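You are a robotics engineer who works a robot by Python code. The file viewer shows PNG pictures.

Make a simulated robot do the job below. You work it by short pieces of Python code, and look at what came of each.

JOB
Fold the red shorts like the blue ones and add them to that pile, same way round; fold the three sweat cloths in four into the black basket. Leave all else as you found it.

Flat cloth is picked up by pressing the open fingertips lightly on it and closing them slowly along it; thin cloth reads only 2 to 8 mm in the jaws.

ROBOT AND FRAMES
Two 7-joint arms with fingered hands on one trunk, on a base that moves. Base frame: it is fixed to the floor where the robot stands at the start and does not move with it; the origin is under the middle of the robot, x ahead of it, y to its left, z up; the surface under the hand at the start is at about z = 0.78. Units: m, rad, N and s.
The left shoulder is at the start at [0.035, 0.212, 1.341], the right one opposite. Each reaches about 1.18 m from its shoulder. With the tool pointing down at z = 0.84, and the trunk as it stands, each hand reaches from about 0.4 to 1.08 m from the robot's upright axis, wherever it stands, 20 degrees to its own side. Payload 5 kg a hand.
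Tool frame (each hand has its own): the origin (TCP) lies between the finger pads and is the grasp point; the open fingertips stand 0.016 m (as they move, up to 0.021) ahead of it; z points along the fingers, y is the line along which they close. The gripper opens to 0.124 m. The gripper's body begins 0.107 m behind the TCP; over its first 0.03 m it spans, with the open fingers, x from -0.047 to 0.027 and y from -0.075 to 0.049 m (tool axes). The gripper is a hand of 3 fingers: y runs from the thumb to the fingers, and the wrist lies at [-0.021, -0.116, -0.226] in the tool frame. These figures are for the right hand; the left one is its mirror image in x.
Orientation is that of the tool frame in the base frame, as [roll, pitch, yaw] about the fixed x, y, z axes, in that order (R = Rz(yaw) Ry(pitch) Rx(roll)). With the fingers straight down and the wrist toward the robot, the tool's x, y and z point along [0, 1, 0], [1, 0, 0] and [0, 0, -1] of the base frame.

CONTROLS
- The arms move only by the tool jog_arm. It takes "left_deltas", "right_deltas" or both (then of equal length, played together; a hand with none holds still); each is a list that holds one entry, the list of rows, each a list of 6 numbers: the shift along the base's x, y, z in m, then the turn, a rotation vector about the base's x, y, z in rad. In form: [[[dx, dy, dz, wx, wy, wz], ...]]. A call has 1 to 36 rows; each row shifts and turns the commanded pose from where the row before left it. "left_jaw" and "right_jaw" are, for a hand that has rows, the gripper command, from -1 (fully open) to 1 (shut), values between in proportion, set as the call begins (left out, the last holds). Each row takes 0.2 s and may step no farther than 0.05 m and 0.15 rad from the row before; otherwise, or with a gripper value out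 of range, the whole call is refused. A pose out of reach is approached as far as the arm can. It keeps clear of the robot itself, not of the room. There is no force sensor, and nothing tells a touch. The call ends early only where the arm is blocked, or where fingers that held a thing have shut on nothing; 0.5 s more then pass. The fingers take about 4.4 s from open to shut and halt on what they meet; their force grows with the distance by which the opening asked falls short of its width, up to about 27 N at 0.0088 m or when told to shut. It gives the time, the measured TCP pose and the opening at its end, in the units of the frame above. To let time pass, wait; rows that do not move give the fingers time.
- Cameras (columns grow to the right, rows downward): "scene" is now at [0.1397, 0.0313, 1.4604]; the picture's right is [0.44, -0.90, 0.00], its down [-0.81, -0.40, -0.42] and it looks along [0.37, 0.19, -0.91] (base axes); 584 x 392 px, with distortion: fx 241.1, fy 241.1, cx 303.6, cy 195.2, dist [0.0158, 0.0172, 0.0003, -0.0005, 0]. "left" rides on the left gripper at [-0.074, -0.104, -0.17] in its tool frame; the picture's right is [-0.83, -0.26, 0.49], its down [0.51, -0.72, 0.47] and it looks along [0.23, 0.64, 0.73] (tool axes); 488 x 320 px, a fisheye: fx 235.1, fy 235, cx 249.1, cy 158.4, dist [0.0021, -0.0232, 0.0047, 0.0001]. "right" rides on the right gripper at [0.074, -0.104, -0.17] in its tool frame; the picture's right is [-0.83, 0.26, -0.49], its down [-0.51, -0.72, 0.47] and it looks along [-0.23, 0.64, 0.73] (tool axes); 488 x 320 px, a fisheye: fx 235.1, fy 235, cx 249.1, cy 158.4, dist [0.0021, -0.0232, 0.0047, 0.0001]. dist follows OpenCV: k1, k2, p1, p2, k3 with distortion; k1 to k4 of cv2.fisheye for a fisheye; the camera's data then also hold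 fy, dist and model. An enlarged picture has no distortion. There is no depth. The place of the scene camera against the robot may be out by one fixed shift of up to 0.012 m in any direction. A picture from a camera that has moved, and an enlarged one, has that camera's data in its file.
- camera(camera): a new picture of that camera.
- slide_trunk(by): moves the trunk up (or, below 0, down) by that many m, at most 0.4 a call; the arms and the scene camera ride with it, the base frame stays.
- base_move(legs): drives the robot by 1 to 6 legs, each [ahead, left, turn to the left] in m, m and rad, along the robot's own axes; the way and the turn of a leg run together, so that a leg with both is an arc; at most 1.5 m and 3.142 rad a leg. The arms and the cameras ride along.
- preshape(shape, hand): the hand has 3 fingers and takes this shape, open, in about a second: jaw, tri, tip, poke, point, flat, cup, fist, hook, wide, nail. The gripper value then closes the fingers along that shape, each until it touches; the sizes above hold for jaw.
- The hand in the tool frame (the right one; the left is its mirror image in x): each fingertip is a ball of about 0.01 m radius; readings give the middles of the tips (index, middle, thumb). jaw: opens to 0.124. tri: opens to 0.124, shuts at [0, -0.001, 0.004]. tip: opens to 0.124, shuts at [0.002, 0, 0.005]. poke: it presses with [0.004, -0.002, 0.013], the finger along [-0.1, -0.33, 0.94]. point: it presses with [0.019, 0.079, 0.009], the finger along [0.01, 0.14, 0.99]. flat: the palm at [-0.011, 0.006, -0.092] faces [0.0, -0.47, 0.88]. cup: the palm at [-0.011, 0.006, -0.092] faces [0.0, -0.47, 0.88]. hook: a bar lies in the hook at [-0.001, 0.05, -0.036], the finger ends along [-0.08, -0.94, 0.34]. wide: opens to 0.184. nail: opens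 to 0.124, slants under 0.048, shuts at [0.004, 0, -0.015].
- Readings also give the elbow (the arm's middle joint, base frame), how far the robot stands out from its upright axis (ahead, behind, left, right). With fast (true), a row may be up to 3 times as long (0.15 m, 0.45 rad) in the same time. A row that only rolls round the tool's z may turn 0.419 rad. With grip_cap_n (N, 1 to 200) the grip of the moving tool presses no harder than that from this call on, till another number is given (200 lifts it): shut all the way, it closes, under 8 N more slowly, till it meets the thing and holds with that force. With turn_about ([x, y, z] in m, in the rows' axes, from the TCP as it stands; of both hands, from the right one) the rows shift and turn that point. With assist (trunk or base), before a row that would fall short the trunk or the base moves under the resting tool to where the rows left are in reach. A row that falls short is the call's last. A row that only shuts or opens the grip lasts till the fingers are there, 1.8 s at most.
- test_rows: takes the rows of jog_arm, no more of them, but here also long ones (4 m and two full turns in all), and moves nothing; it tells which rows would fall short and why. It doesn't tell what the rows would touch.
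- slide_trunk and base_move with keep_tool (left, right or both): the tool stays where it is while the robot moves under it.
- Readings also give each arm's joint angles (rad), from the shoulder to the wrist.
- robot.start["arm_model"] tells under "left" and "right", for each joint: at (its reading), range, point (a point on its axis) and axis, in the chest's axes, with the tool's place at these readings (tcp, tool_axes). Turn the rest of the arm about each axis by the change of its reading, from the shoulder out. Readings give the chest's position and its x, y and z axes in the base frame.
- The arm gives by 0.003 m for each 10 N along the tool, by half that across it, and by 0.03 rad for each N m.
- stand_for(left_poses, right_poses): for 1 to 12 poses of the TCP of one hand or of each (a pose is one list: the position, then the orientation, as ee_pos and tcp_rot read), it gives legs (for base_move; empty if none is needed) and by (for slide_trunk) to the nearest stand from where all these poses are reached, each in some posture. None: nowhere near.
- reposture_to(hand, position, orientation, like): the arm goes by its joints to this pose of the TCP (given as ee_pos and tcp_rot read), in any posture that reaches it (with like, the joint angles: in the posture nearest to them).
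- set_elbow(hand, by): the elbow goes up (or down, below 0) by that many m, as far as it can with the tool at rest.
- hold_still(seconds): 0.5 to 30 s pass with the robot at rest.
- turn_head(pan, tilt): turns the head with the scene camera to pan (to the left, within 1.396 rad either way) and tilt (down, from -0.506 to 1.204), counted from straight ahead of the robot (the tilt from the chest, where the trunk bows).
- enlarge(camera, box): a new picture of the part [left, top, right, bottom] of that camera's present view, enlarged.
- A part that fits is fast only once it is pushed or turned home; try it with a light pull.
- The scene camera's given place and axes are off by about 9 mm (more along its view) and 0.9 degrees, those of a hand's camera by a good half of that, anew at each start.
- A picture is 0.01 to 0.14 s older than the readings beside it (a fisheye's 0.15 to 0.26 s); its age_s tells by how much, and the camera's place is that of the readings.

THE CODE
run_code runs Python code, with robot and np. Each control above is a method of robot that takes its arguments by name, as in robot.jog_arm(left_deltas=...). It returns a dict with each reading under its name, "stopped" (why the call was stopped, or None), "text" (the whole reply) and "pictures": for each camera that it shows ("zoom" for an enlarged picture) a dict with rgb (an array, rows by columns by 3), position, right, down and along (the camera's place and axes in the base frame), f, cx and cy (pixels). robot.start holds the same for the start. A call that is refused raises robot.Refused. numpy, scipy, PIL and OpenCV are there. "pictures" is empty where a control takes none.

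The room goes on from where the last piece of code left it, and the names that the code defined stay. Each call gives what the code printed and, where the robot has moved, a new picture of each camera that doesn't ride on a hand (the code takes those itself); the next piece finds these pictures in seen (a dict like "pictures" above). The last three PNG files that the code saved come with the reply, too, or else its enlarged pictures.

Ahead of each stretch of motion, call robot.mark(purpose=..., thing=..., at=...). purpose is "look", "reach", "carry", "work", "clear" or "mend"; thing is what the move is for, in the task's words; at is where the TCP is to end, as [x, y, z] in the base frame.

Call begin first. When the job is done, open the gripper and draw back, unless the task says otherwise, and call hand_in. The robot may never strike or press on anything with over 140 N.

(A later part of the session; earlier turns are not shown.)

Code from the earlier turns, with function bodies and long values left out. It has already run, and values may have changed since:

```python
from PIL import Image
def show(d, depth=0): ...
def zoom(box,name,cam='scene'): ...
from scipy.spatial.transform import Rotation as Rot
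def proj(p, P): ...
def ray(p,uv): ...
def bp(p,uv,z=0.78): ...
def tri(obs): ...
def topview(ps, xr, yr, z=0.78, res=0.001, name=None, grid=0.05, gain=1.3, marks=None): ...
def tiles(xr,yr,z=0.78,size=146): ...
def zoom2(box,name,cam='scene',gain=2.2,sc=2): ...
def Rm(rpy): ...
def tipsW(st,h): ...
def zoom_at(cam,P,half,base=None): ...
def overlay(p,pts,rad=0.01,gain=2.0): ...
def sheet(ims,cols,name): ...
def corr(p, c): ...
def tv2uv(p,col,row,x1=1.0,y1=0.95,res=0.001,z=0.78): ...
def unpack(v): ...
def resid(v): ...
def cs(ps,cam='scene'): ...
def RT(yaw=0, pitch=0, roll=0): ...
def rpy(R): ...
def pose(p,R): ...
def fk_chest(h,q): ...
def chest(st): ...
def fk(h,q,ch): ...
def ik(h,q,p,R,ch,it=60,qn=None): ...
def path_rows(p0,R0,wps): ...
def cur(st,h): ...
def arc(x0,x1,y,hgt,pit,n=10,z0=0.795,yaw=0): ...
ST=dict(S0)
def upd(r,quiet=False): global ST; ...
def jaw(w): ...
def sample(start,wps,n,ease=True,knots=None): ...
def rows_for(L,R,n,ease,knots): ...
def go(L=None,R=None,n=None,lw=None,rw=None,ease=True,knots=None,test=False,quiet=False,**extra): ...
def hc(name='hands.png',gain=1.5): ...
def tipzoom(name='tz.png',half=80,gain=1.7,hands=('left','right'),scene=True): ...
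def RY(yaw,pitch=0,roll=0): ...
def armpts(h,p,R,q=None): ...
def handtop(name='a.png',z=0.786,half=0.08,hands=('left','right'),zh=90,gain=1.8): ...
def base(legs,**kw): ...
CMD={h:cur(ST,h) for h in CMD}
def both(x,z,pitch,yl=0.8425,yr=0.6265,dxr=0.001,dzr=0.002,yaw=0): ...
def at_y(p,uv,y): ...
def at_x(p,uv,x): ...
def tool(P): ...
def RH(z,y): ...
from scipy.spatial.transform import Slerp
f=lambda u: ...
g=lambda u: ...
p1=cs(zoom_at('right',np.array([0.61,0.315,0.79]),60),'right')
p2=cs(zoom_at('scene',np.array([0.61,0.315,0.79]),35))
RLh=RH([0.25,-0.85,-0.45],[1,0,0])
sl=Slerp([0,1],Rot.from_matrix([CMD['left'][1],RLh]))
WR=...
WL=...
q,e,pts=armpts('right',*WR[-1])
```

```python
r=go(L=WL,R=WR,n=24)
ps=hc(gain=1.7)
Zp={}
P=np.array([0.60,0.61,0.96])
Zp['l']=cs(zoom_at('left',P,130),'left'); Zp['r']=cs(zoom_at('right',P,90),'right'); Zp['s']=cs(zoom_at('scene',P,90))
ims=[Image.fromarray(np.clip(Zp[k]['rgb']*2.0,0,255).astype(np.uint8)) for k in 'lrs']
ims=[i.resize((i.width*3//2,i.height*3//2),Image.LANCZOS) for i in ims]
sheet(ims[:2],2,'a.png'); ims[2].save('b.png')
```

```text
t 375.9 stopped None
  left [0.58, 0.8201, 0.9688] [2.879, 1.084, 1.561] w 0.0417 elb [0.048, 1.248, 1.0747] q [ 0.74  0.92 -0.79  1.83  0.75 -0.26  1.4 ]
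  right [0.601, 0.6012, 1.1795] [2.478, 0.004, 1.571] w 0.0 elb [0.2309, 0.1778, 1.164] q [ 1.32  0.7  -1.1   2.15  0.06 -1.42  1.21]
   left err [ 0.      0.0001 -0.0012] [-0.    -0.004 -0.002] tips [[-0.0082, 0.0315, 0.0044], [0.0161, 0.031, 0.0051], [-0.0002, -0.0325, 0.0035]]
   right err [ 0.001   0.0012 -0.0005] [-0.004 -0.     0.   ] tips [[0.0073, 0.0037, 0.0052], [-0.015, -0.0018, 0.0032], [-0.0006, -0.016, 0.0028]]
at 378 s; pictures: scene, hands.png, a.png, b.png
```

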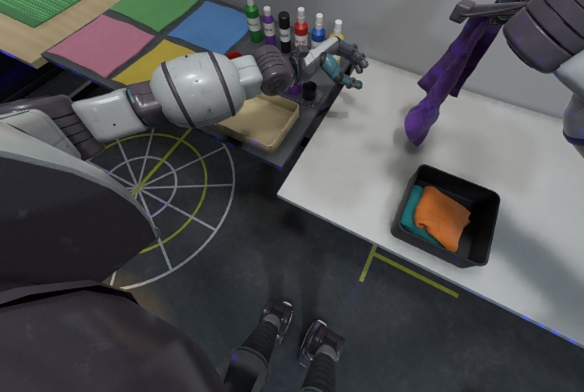

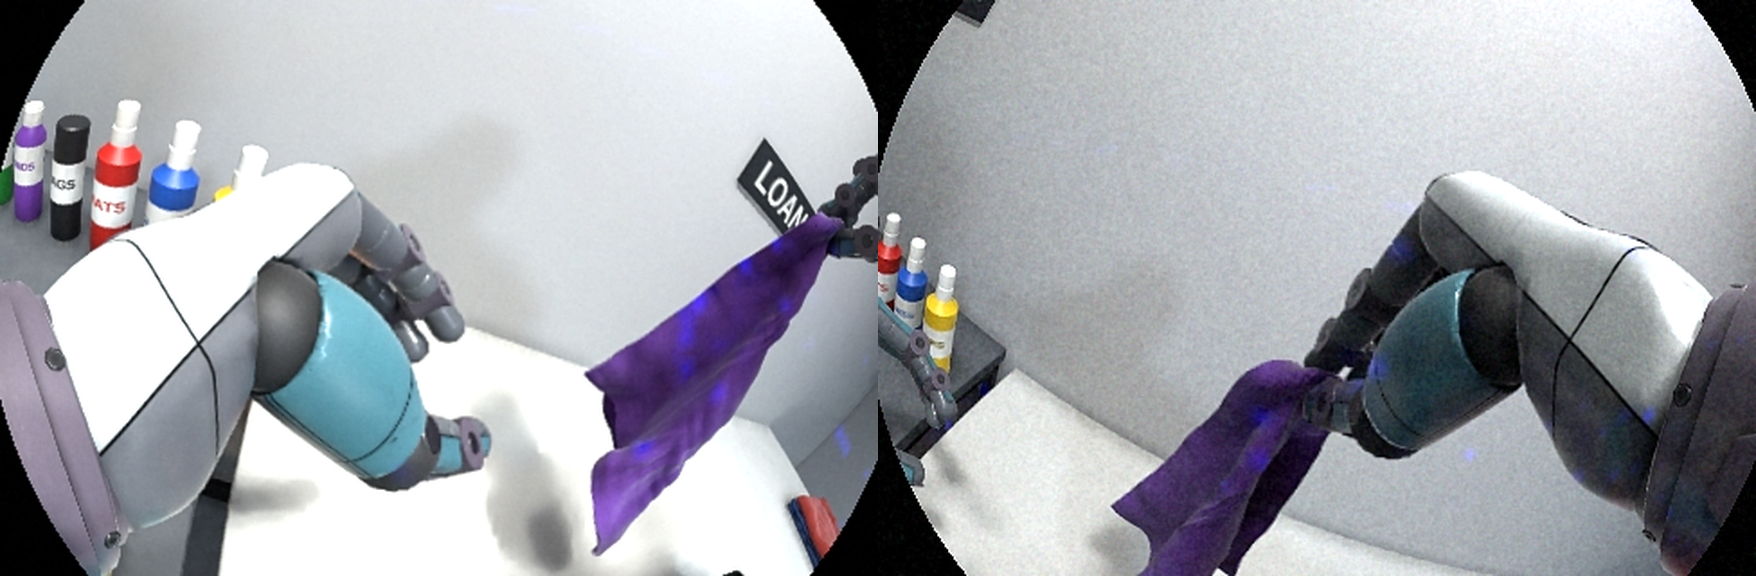

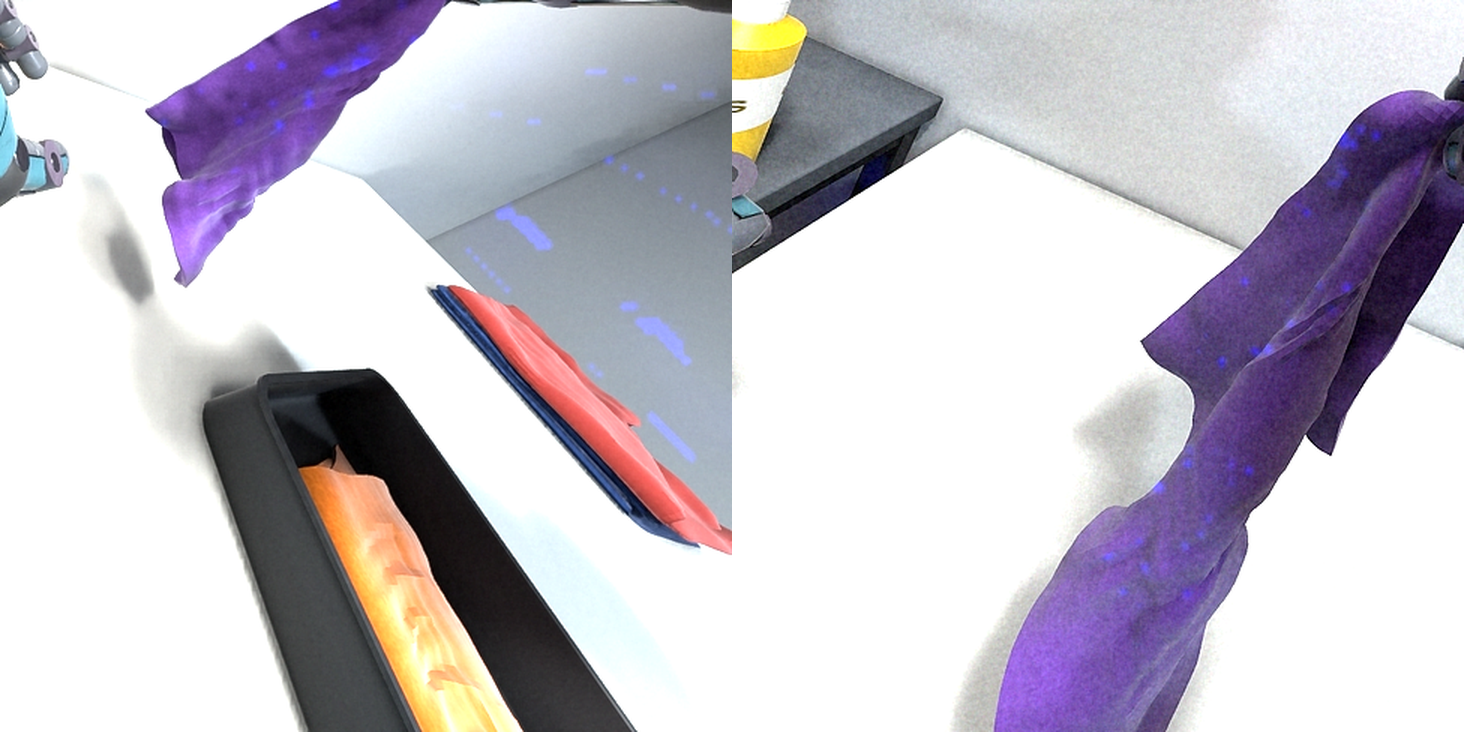

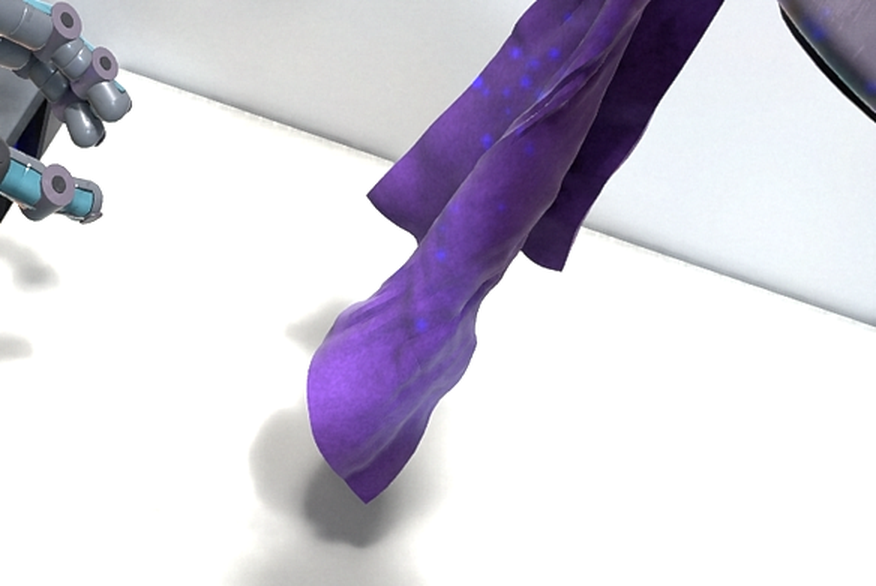

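```python
C,e=tri([(Zp['l'],f((146,109))),(Zp['r'],f((409,341))),(Zp['s'],f((367,196)))]); print('C',C,e)
print('D',tri([(Zp['r'],f((599,455))),(Zp['s'],f((563,270)))]))
print('B',tri([(Zp['l'],f((185,285))),(Zp['s'],f((367,503)))]))
Zq={}
Pq=C+[0,-0.01,0.015]
Zq['l']=cs(zoom_at('left',Pq,41),'left'); Zq['r']=cs(zoom_at('right',Pq,41),'right'); Zq['s']=cs(zoom_at('scene',Pq,35))
ims=[Image.fromarray(np.clip(Zq[k]['rgb']*2.0,0,255).astype(np.uint8)) for k in 'lrs']
sheet(ims,3,'a.png')
```

```text
C [0.6549 0.6624 0.9466] [array([-0.5, -3.8]), array([-7.5,  6.8]), array([4.4, 1.4])]
D (array([0.6203, 0.5554, 0.9706]), [array([-3.9,  1.2]), array([ 4.1, -0.9])])
B (array([0.5362, 0.5863, 0.8427]), [array([-0.2,  0.5]), array([ 0.6, -0.6])])
at 380 s; pictures: a.png
```

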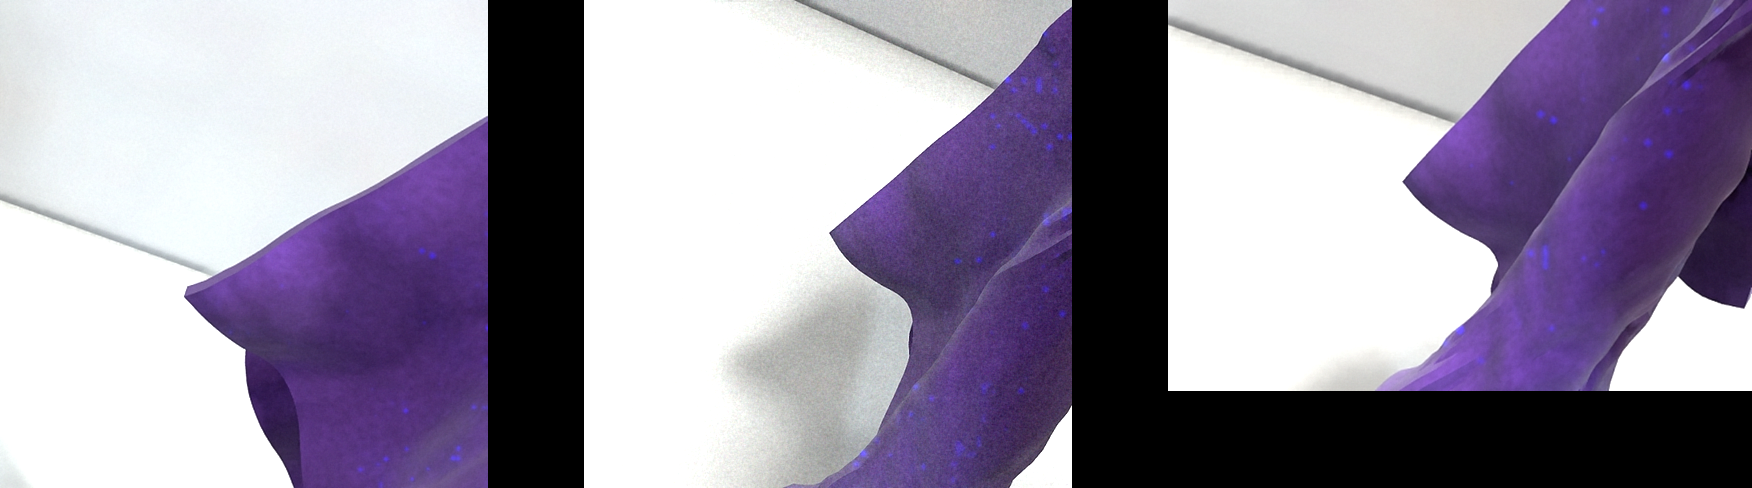

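```python
C,e=tri([(Zq['l'],(186,292)),(Zq['r'],(829-584,233)),(Zq['s'],(1403-1168,181))]); print('C',C,e)
print('C l-s',tri([(Zq['l'],(186,292)),(Zq['s'],(235,181))])); print('C l-r',tri([(Zq['l'],(186,292)),(Zq['r'],(245,233))]))
def onplane(p,uv,p2,uvs):
    o2=np.array(p2['position']); d=ray(p2,uvs); n=np.cross(d[0],d[1]); n/=np.linalg.norm(n)
    o=np.array(p['position']); r_=ray(p,uv)[0]; t=((o2-o)@n)/(r_@n); return o+t*r_,abs(r_@n)
for uv in [(310,220),(400,170),(480,122)]:
    print('edge up',onplane(Zq['l'],uv,Zq['s'],[(235,181),(370,30)]))
for uv in [(215,327),(247,350),(275,365)]:
    print('edge low',onplane(Zq['l'],uv,Zq['s'],[(235,181),(285,222)]),onplane(Zq['l'],uv,Zq['r'],[(245,233),(285,275)]))
print(tipsW(ST,'right'))
```

```text
C [0.6505 0.6652 0.9487] [array([ -1.3, -14.8]), array([-6.8, 11.2]), array([2.3, 2.7])]
C l-s (array([0.647 , 0.6663, 0.9492]), [array([ 1.9, -7.8]), array([-3.2,  7. ])])
C l-r (array([0.6512, 0.6641, 0.9477]), [array([ -1.7, -13.3]), array([-3.9, 12.6])])
edge up (array([0.6392, 0.66  , 0.9868]), np.float64(0.6423927118900504))
edge up (array([0.6353, 0.655 , 1.0116]), np.float64(0.6536760622488712))
edge up (array([0.633 , 0.6505, 1.0325]), np.float64(0.6588380711837517))
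edge low (array([0.659 , 0.6303, 0.9285]), np.float64(0.20644593717515858)) (array([0.6548, 0.6356, 0.9318]), np.float64(0.3938894422272255))
edge low (array([0.654 , 0.6189, 0.9277]), np.float64(0.20337143807362226)) (array([0.6503, 0.624 , 0.9307]), np.float64(0.3874042213783172))
edge low (array([0.6473, 0.614 , 0.9307]), np.float64(0.20398079900665045)) (array([0.6456, 0.6165, 0.9321]), np.float64(0.3849910120185584))
[[0.6071 0.6085 1.1777]
 [0.6016 0.5862 1.1759]
 [0.5901 0.6005 1.1674]]
at 380 s; pictures: none, as the robot has not moved
```

```python
robot.mark(purpose='reach',thing='purple sweat cloth',at=[0.649,0.645,0.9635])
RLg=RH([0.16,-0.88,-0.44],[0.98,0.11,0.14])
Pg=np.array([0.649,0.645,0.9635])
r=go(L=[([0.615,0.755,0.99],RLg),(Pg-0.05*RLg[:,2],RLg),(Pg,RLg)],n=13)
tipzoom('a.png',hands=('left',),half=70,gain=2.0)
p=cs(zoom_at('right',Pg,41),'right'); Image.fromarray(np.clip(p['rgb']*2.2,0,255).astype(np.uint8)).resize((800,800)).save('b.png')
```

```text
t 383.1 stopped None
  left [0.6485, 0.6452, 0.9624] [2.831, 1.092, 1.399] w 0.0417 elb [0.1632, 1.129, 1.037] q [ 0.96  0.6  -0.97  1.6   0.76 -0.3   1.3 ]
  right [0.6007, 0.6004, 1.1798] [2.478, 0.003, 1.57] w 0.0 elb [0.2311, 0.1768, 1.164] q [ 1.32  0.7  -1.1   2.15  0.06 -1.42  1.21]
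   left err [-0.0005  0.0002 -0.0011] [-0.003 -0.001 -0.005] tips [[-0.0082, 0.0315, 0.0044], [0.0161, 0.031, 0.0051], [-0.0002, -0.0325, 0.0035]]
at 383 s; pictures: scene, a.png, b.png
```

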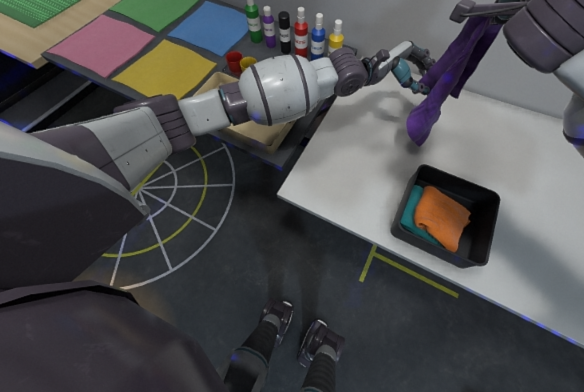

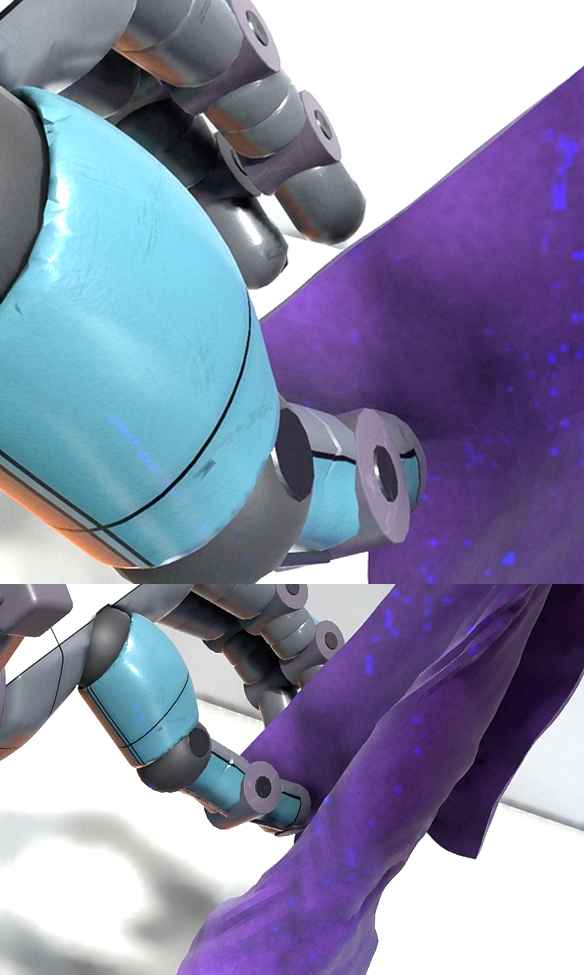

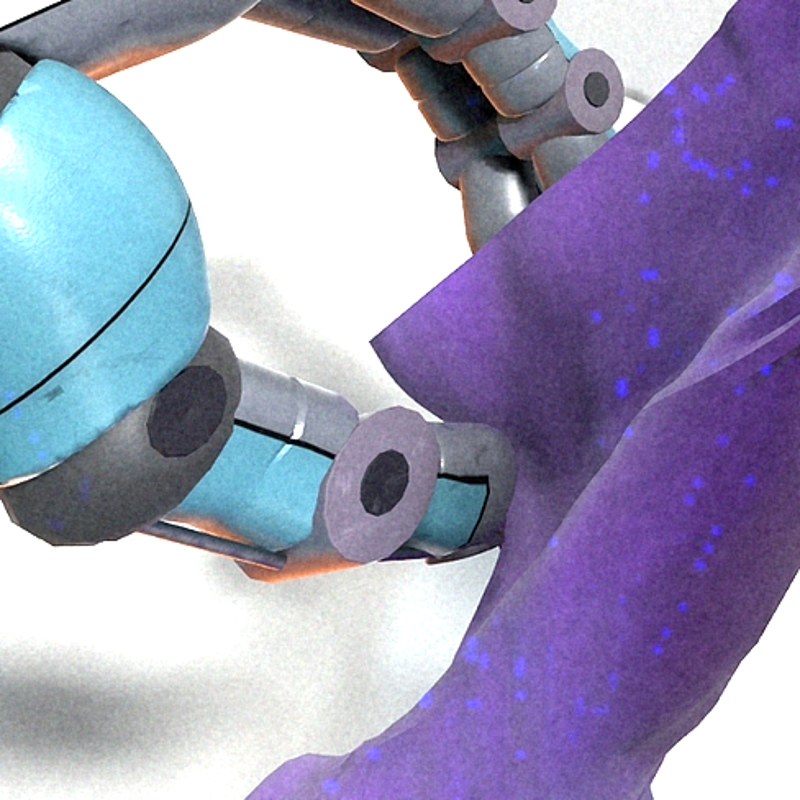

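```python
r=go(L=[(Pg,RLg)],n=8,lw=0)
tipzoom('c.png',hands=('left',),half=70,gain=2.0)
t_=np.array(ST['left_fingertips']); print('gap',t_[:2,1].mean()-t_[2,1])
```

```text
t 387.0 stopped None
  left [0.6481, 0.6449, 0.9629] [2.831, 1.092, 1.399] w 0.0 elb [0.1632, 1.129, 1.037] q [ 0.96  0.6  -0.96  1.6   0.76 -0.3   1.3 ]
  right [0.6007, 0.6004, 1.1795] [2.478, 0.003, 1.57] w 0.0 elb [0.2311, 0.1768, 1.164] q [ 1.32  0.7  -1.1   2.15  0.06 -1.42  1.21]
   left err [-0.0009 -0.0001 -0.0006] [-0.003 -0.001 -0.005] tips [[-0.0032, 0.0106, 0.0066], [0.0175, 0.0027, 0.0043], [0.0008, -0.0068, 0.0043]]
gap 0.01345
at 387 s; pictures: scene, c.png
```

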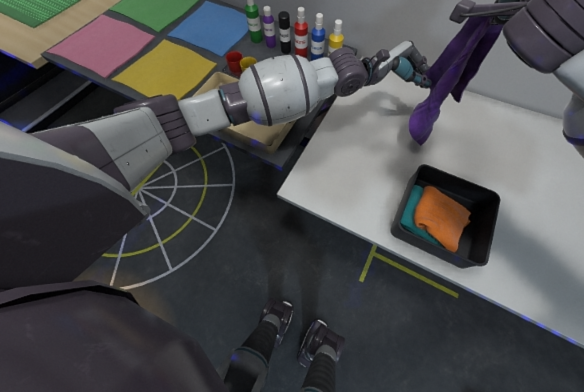

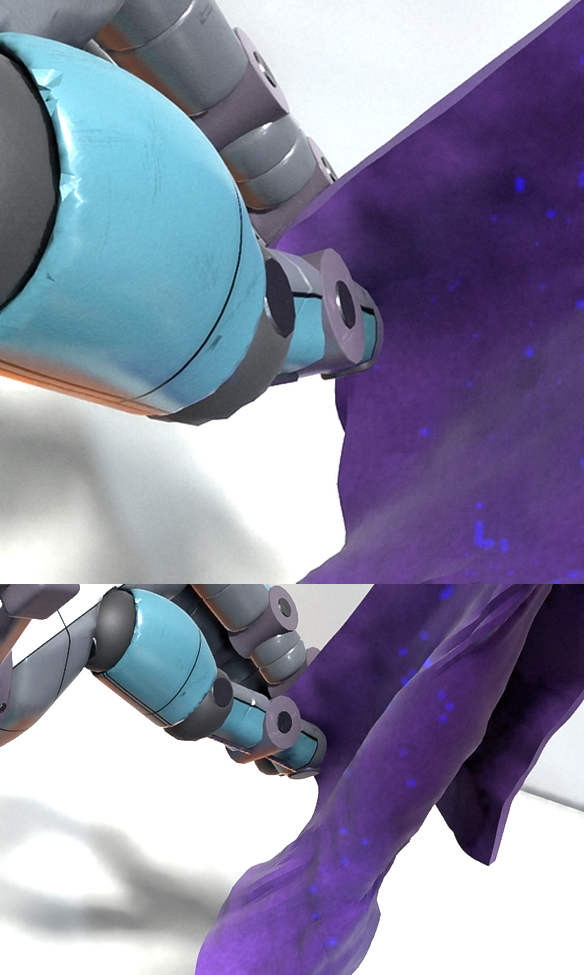

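```python
robot.mark(purpose='work',thing='purple sweat cloth',at=[0.645,0.848,1.075])
sl=Slerp([0,1],Rot.from_matrix([RLg,RT(0,30)]))
Rs=[np.array(p) for p in [(0.612,0.61,1.165),(0.63,0.62,1.13),(0.645,0.626,1.085)]]
rel=[np.array(p) for p in [(0.036,0.125,-0.172),(0.016,0.195,-0.095),(0,0.222,-0.008)]]
WR=[(Rs[0],RT(0,36)),(Rs[1],RT(0,33)),(Rs[2],RT(0,30))]
WL=[(Rs[i]+rel[i],sl((i+1)/3).as_matrix()) for i in range(3)]
r=go(L=WL,R=WR,n=16)
ps=hc(gain=1.8)
p=cs(zoom_at('scene',np.array([0.645,0.735,0.92]),90)); Image.fromarray(np.clip(p['rgb']*1.9,0,255).astype(np.uint8)).resize((1168,782)).save('b.png')
```

```text
t 391.0 stopped None
  left [0.6443, 0.8476, 1.0756] [2.621, 0.002, 1.568] w 0.0 elb [0.164, 1.212, 1.128] q [ 1.13  0.81 -0.96  1.99  0.17 -1.15  1.09]
  right [0.6458, 0.6265, 1.0846] [2.611, 0.003, 1.572] w 0.0 elb [0.2431, 0.2129, 1.137] q [ 1.29  0.61 -1.16  1.95  0.09 -1.33  1.21]
   left err [-0.0007 -0.0004 -0.0014] [-0.002  0.003 -0.003] tips [[-0.0032, 0.0106, 0.0066], [0.0175, 0.0027, 0.0043], [0.0008, -0.0068, 0.0043]]
   right err [ 0.0008  0.0005 -0.0004] [-0.003 -0.007  0.001] tips [[0.0073, 0.0037, 0.0052], [-0.015, -0.0018, 0.0032], [-0.0001, -0.017, 0.0032]]
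at 392 s; pictures: scene, hands.png, b.png
```

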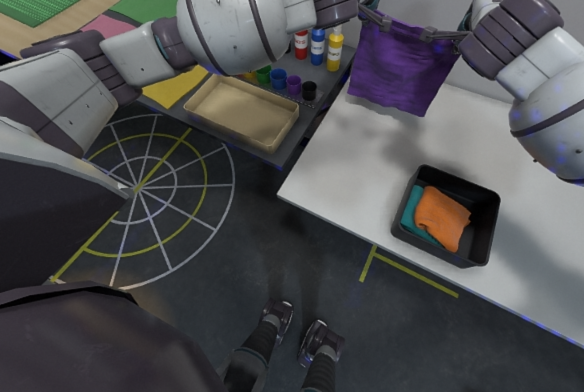

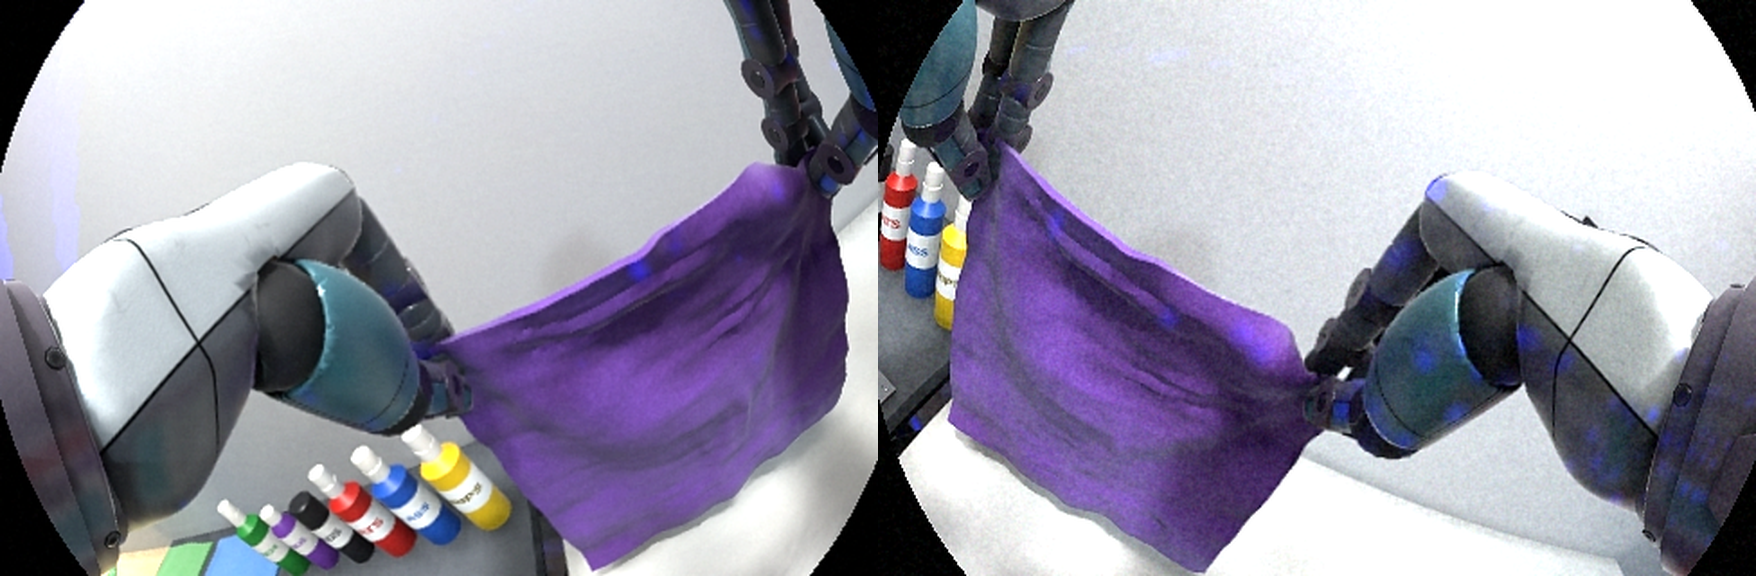

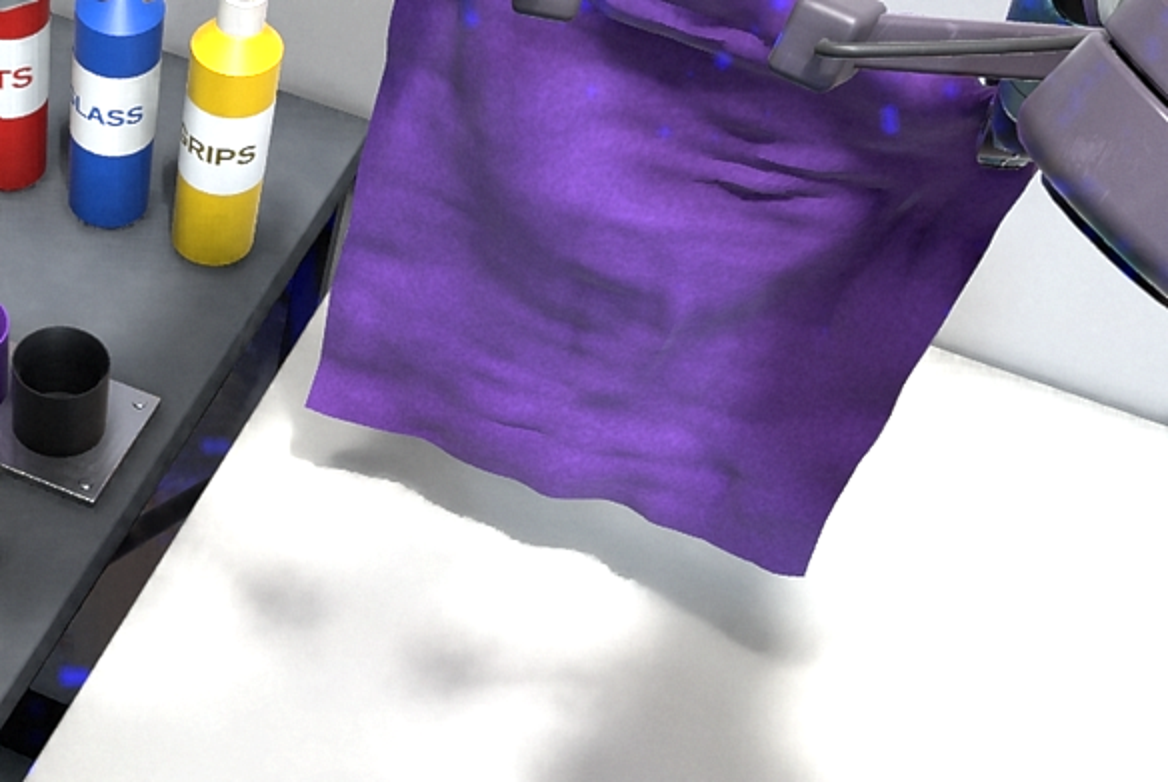

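```python
robot.mark(purpose='work',thing='purple sweat cloth',at=[0.315,0.85,0.813])
def bo(x,z,pitch,dz,dx): return (np.array([x,0.85,z]),RT(0,pitch)),(np.array([x+dx,0.626,z+dz]),RT(0,pitch))
W=[bo(0.635,1.035,30,0.008,0),bo(0.595,1.0,31,0.008,-0.002),bo(0.50,0.935,34,0.006,-0.004),bo(0.40,0.87,38,0.004,-0.005),bo(0.345,0.832,41,0.003,-0.005),bo(0.315,0.812,43,0.002,-0.005)]
r=go(L=[w[0] for w in W],R=[w[1] for w in W],n=24)
ps=hc(gain=1.7)
T=tiles((0.24,0.64),(0.55,0.92))
topview(cs(T),(0.24,0.66),(0.52,0.94),z=0.783,res=0.0005,name='a.png',marks=np.vstack([tipsW(ST,'left'),tipsW(ST,'right')]))
```

```text
t 397.8 stopped None
  left [0.3141, 0.8496, 0.8101] [2.395, 0.0, 1.564] w 0.0 elb [-0.0841, 1.2591, 1.043] q [ 0.33  0.97 -1.17  2.2  -1.08 -1.18  1.78]
  right [0.3105, 0.6265, 0.8143] [2.389, -0.001, 1.574] w 0.0 elb [0.0319, 0.1718, 0.986] q [ 0.66  0.72 -1.56  2.15 -1.01 -1.49  1.68]
   left err [-0.0009 -0.0004 -0.0019] [ 0.     0.004 -0.007] tips [[-0.0032, 0.0106, 0.0066], [0.0175, 0.0027, 0.0043], [0.0008, -0.0068, 0.0043]]
   right err [0.0005 0.0005 0.0003] [ 0.001 -0.002  0.003] tips [[0.0073, 0.0037, 0.0052], [-0.0157, -0.0013, 0.0033], [-0.0002, -0.0156, 0.0026]]
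at 398 s; pictures: scene, hands.png, a.png
```

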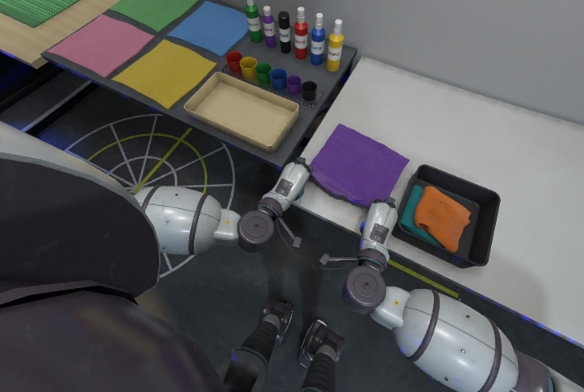

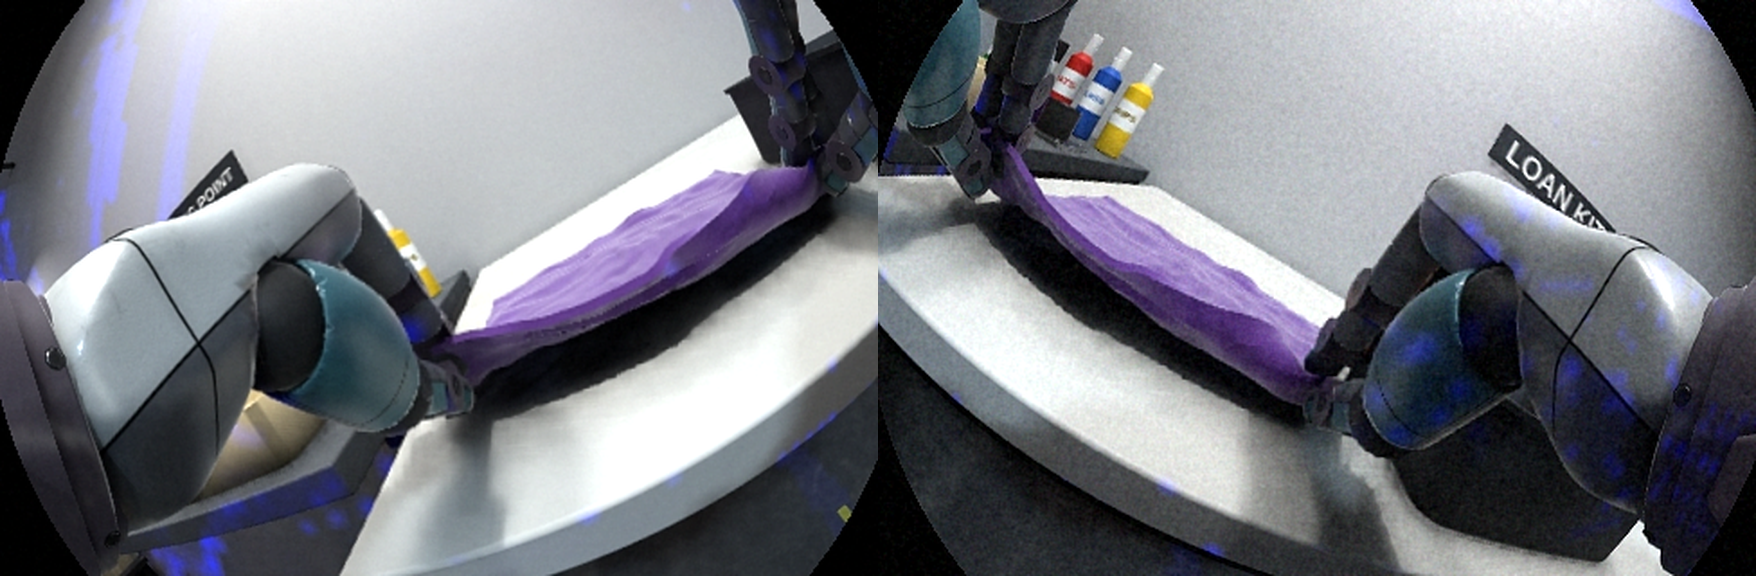

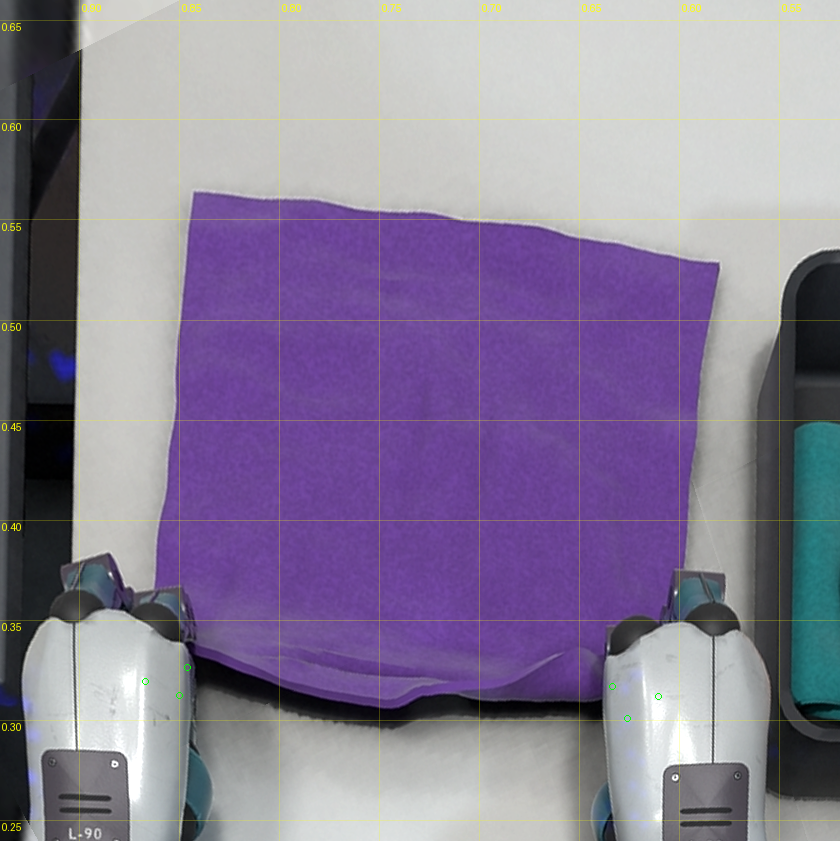

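```python
robot.mark(purpose='clear',thing='purple sweat cloth',at=[0.285,0.85,0.85])
W=[bo(0.312,0.8145,43,0.002,-0.005)]
r=go(L=[w[0] for w in W],R=[w[1] for w in W],n=5,lw=0.036,rw=0.036,quiet=True)
W=[bo(0.288,0.826,40,0.002,-0.005),bo(0.278,0.852,26,0.002,-0.005)]
r=go(L=[w[0] for w in W],R=[w[1] for w in W],n=6)
ps=hc(gain=1.7)
ims=[];Z={}
for h,P in [('right',[0.31,0.85,0.795]),('left',[0.30,0.63,0.795]),('left',[0.31,0.85,0.795]),('right',[0.30,0.63,0.795])]:
    p=cs(zoom_at(h,np.array(P),55),h); Z[(h,P[1])]=p
    ims.append(Image.fromarray(np.clip(p['rgb']*1.8,0,255).astype(np.uint8)))
sheet(ims,2,'b.png')
T=tiles((0.24,0.64),(0.55,0.92))
topview(cs(T),(0.22,0.62),(0.52,0.94),z=0.783,res=0.0005,name='a.png',marks=np.vstack([tipsW(ST,'left'),tipsW(ST,'right')]))
```

```text
t 401.8 stopped None
  left [0.2777, 0.8497, 0.8508] [2.686, -0.001, 1.566] w 0.0363 elb [-0.0698, 1.2841, 1.0791] q [ 0.39  1.05 -1.13  2.43 -0.61 -1.25  1.52]
  right [0.274, 0.626, 0.8534] [2.684, 0.006, 1.575] w 0.036 elb [0.039, 0.163, 0.997] q [ 0.68  0.74 -1.47  2.38 -0.63 -1.58  1.47]
   left err [-0.0003 -0.0003 -0.0012] [ 0.001 -0.002 -0.005] tips [[-0.0083, 0.0281, 0.0046], [0.0157, 0.0284, 0.0052], [0.0006, -0.0288, 0.0033]]
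   right err [ 0.001   0.     -0.0006] [-0.006 -0.004  0.004] tips [[0.0095, 0.0273, 0.0044], [-0.0151, 0.0284, 0.0052], [0.0004, -0.0285, 0.0046]]
at 402 s; pictures: scene, hands.png, b.png, a.png
```

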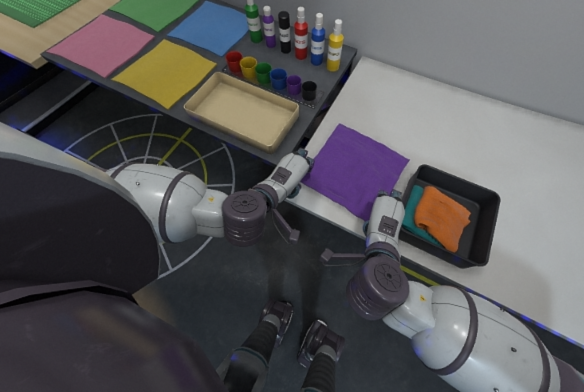

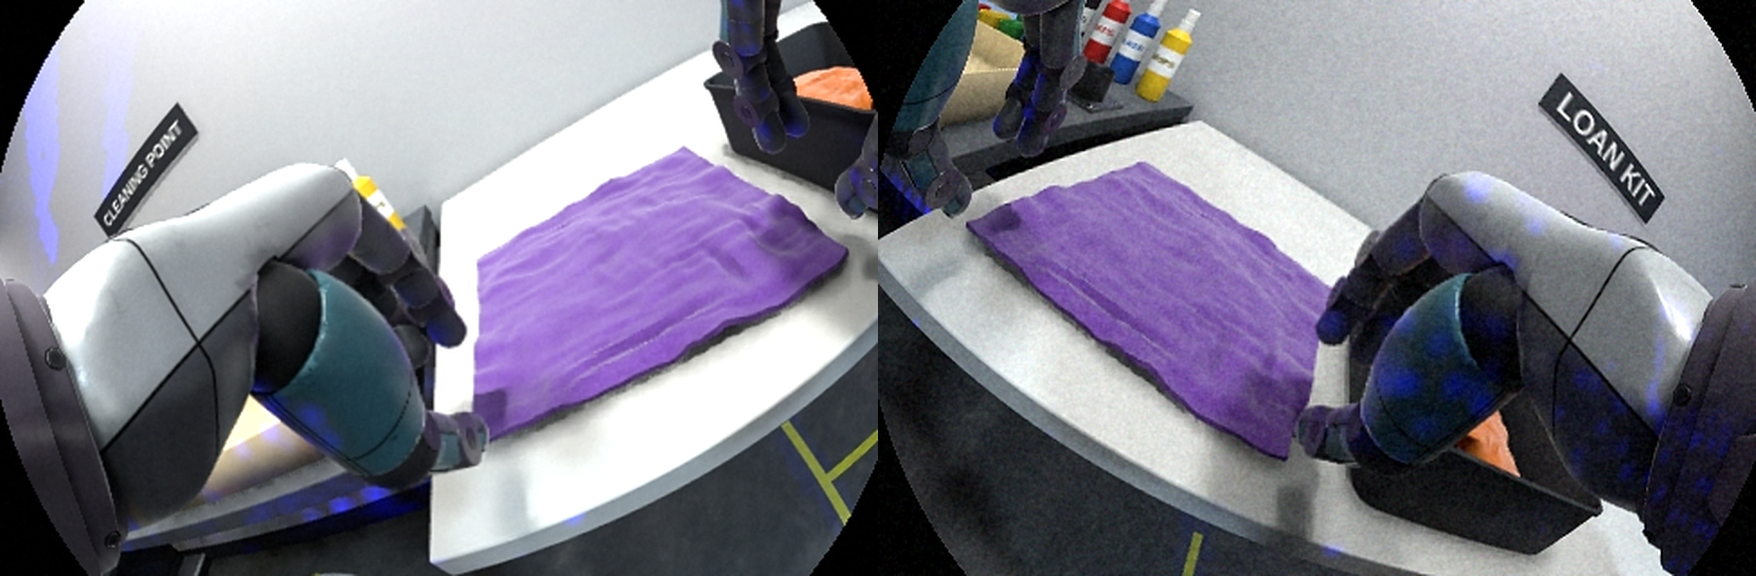

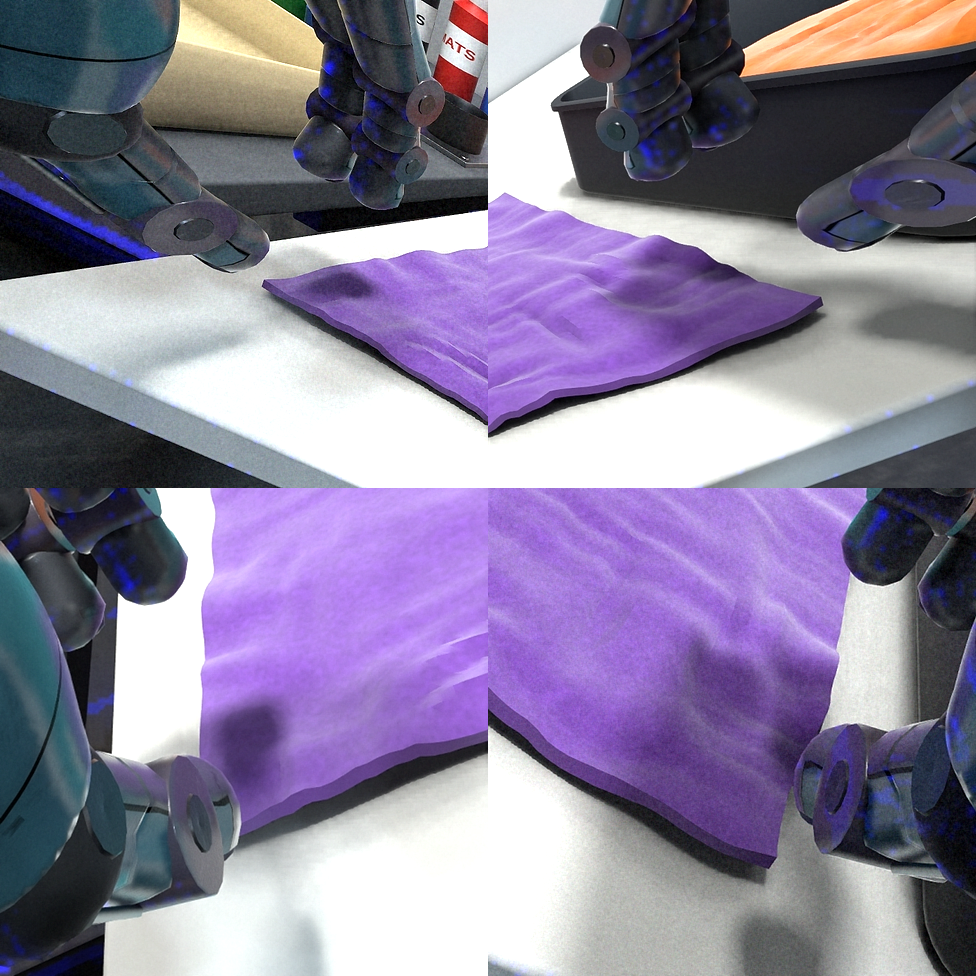

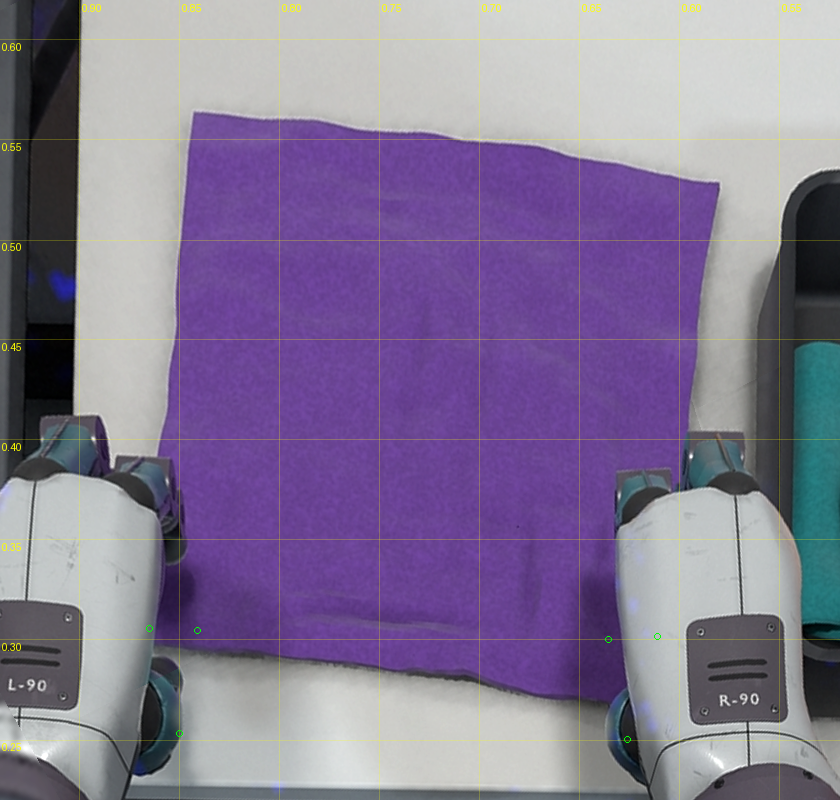

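```python
NL=bp(Z[('right',0.85)],(263,282),0.785)[0]; NR=bp(Z[('right',0.63)],(288,368),0.785)[0]; NR2=bp(Z[('left',0.63)],(333,296),0.785)[0]
print(NL,NR,NR2)
FL=np.array([0.5635,0.843,0.785]); FR=np.array([0.528,0.580,0.785])
ML=(NL+FL)/2; MR=(NR+FR)/2; u=(ML-MR)/np.linalg.norm(ML-MR); yw=np.degrees(np.arctan2(u[1],u[0]))-90
v=np.array([u[1],-u[0],0]); PL=ML-0.030*u+0.005*v; PR=MR+0.028*u+0.005*v
print(ML,MR,yw,PL,PR,np.linalg.norm(PL-PR))
robot.mark(purpose='reach',thing='purple sweat cloth',at=[PR[0],PR[1],0.7935])
WL=[([0.36,0.84,0.855],RT(yw/2,12)),([PL[0]-0.004,PL[1],0.825],RT(yw,1)),([PL[0],PL[1],0.7915],RT(yw,0.7))]
WR=[([0.345,0.626,0.857],RT(yw/2,12)),([PR[0]-0.004,PR[1],0.827],RT(yw,1)),([PR[0],PR[1],0.7935],RT(yw,0.5))]
r=go(L=WL,R=WR,n=14,lw=0.042,rw=0.042)
print(tipsW(ST,'left'),tipsW(ST,'right'))
tipzoom('b.png',half=90)
```

```text
[0.2983 0.8696 0.785 ] [0.2733 0.6137 0.785 ] [0.2672 0.6114 0.785 ]
[0.4309 0.8563 0.785 ] [0.4006 0.5969 0.785 ] -6.651077354069983 [0.4324 0.8259 0.785 ] [0.4089 0.6241 0.785 ] 0.2032150144749229
t 405.0 stopped None
  left [0.4323, 0.8249, 0.7947] [3.128, 0.004, 1.452] w 0.042 elb [0.071, 1.2258, 1.0619] q [ 0.81  0.86 -1.09  2.04  0.3  -1.15  1.06]
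  right [0.4105, 0.6245, 0.7976] [3.126, 0.003, 1.457] w 0.0414 elb [0.1231, 0.2081, 1.0099] q [ 0.85  0.63 -1.2   2.05  0.13 -1.51  1.34]
   left err [-0.0001 -0.001   0.0032] [-0.004 -0.001 -0.003] tips [[-0.008, 0.0315, 0.0043], [0.0143, 0.0308, 0.0059], [0.0008, -0.0312, 0.0037]]
   right err [0.0016 0.0004 0.0041] [-0.004 -0.006  0.002] tips [[0.0083, 0.03, 0.0053], [-0.015, 0.0309, 0.0047], [0.0, -0.0309, 0.0032]]
[[0.4627 0.8132 0.7909]
 [0.4647 0.8354 0.7892]
 [0.4015 0.8294 0.7906]] [[0.4413 0.6293 0.7927]
 [0.4396 0.6061 0.7934]
 [0.3799 0.628  0.7939]]
at 405 s; pictures: scene, b.png
```

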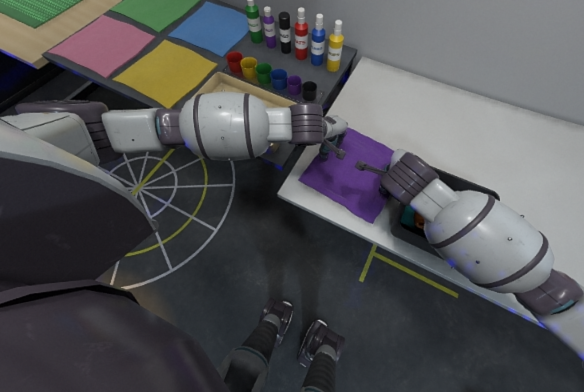

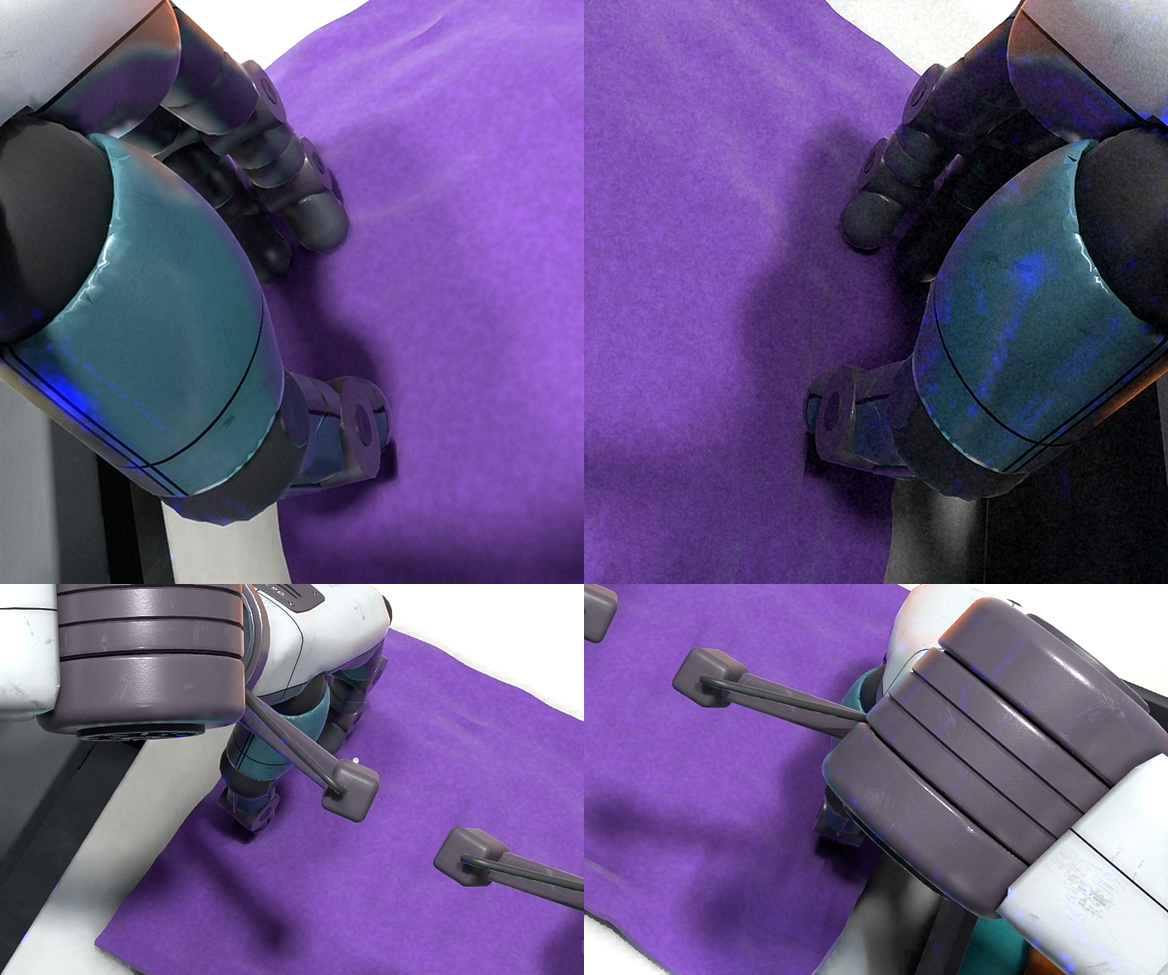

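```python
r=go(L=[([PL[0],PL[1],0.7915],RT(yw,0.9))],R=[([PR[0]-0.001,PR[1],0.794],RT(yw,0.6))],n=10,lw=0,rw=0)
tipzoom('b.png',half=90)
```

```text
t 409.3 stopped None
  left [0.432, 0.8249, 0.7954] [3.128, 0.005, 1.452] w 0.0 elb [0.071, 1.2271, 1.0618] q [ 0.81  0.86 -1.09  2.05  0.3  -1.15  1.06]
  right [0.4096, 0.6247, 0.7983] [3.124, 0.001, 1.457] w 0.0 elb [0.122, 0.2078, 1.0088] q [ 0.85  0.63 -1.2   2.05  0.12 -1.51  1.35]
   left err [-0.0004 -0.001   0.0039] [-0.005  0.003 -0.003] tips [[-0.009, 0.0027, 0.0048], [0.0155, 0.0036, 0.0039], [0.0011, -0.0154, 0.0036]]
   right err [0.0017 0.0006 0.0043] [-0.002 -0.007  0.002] tips [[0.0094, 0.0053, 0.0046], [-0.0162, 0.0048, 0.0047], [-0.001, -0.0131, 0.004]]
at 409 s; pictures: scene, b.png
```

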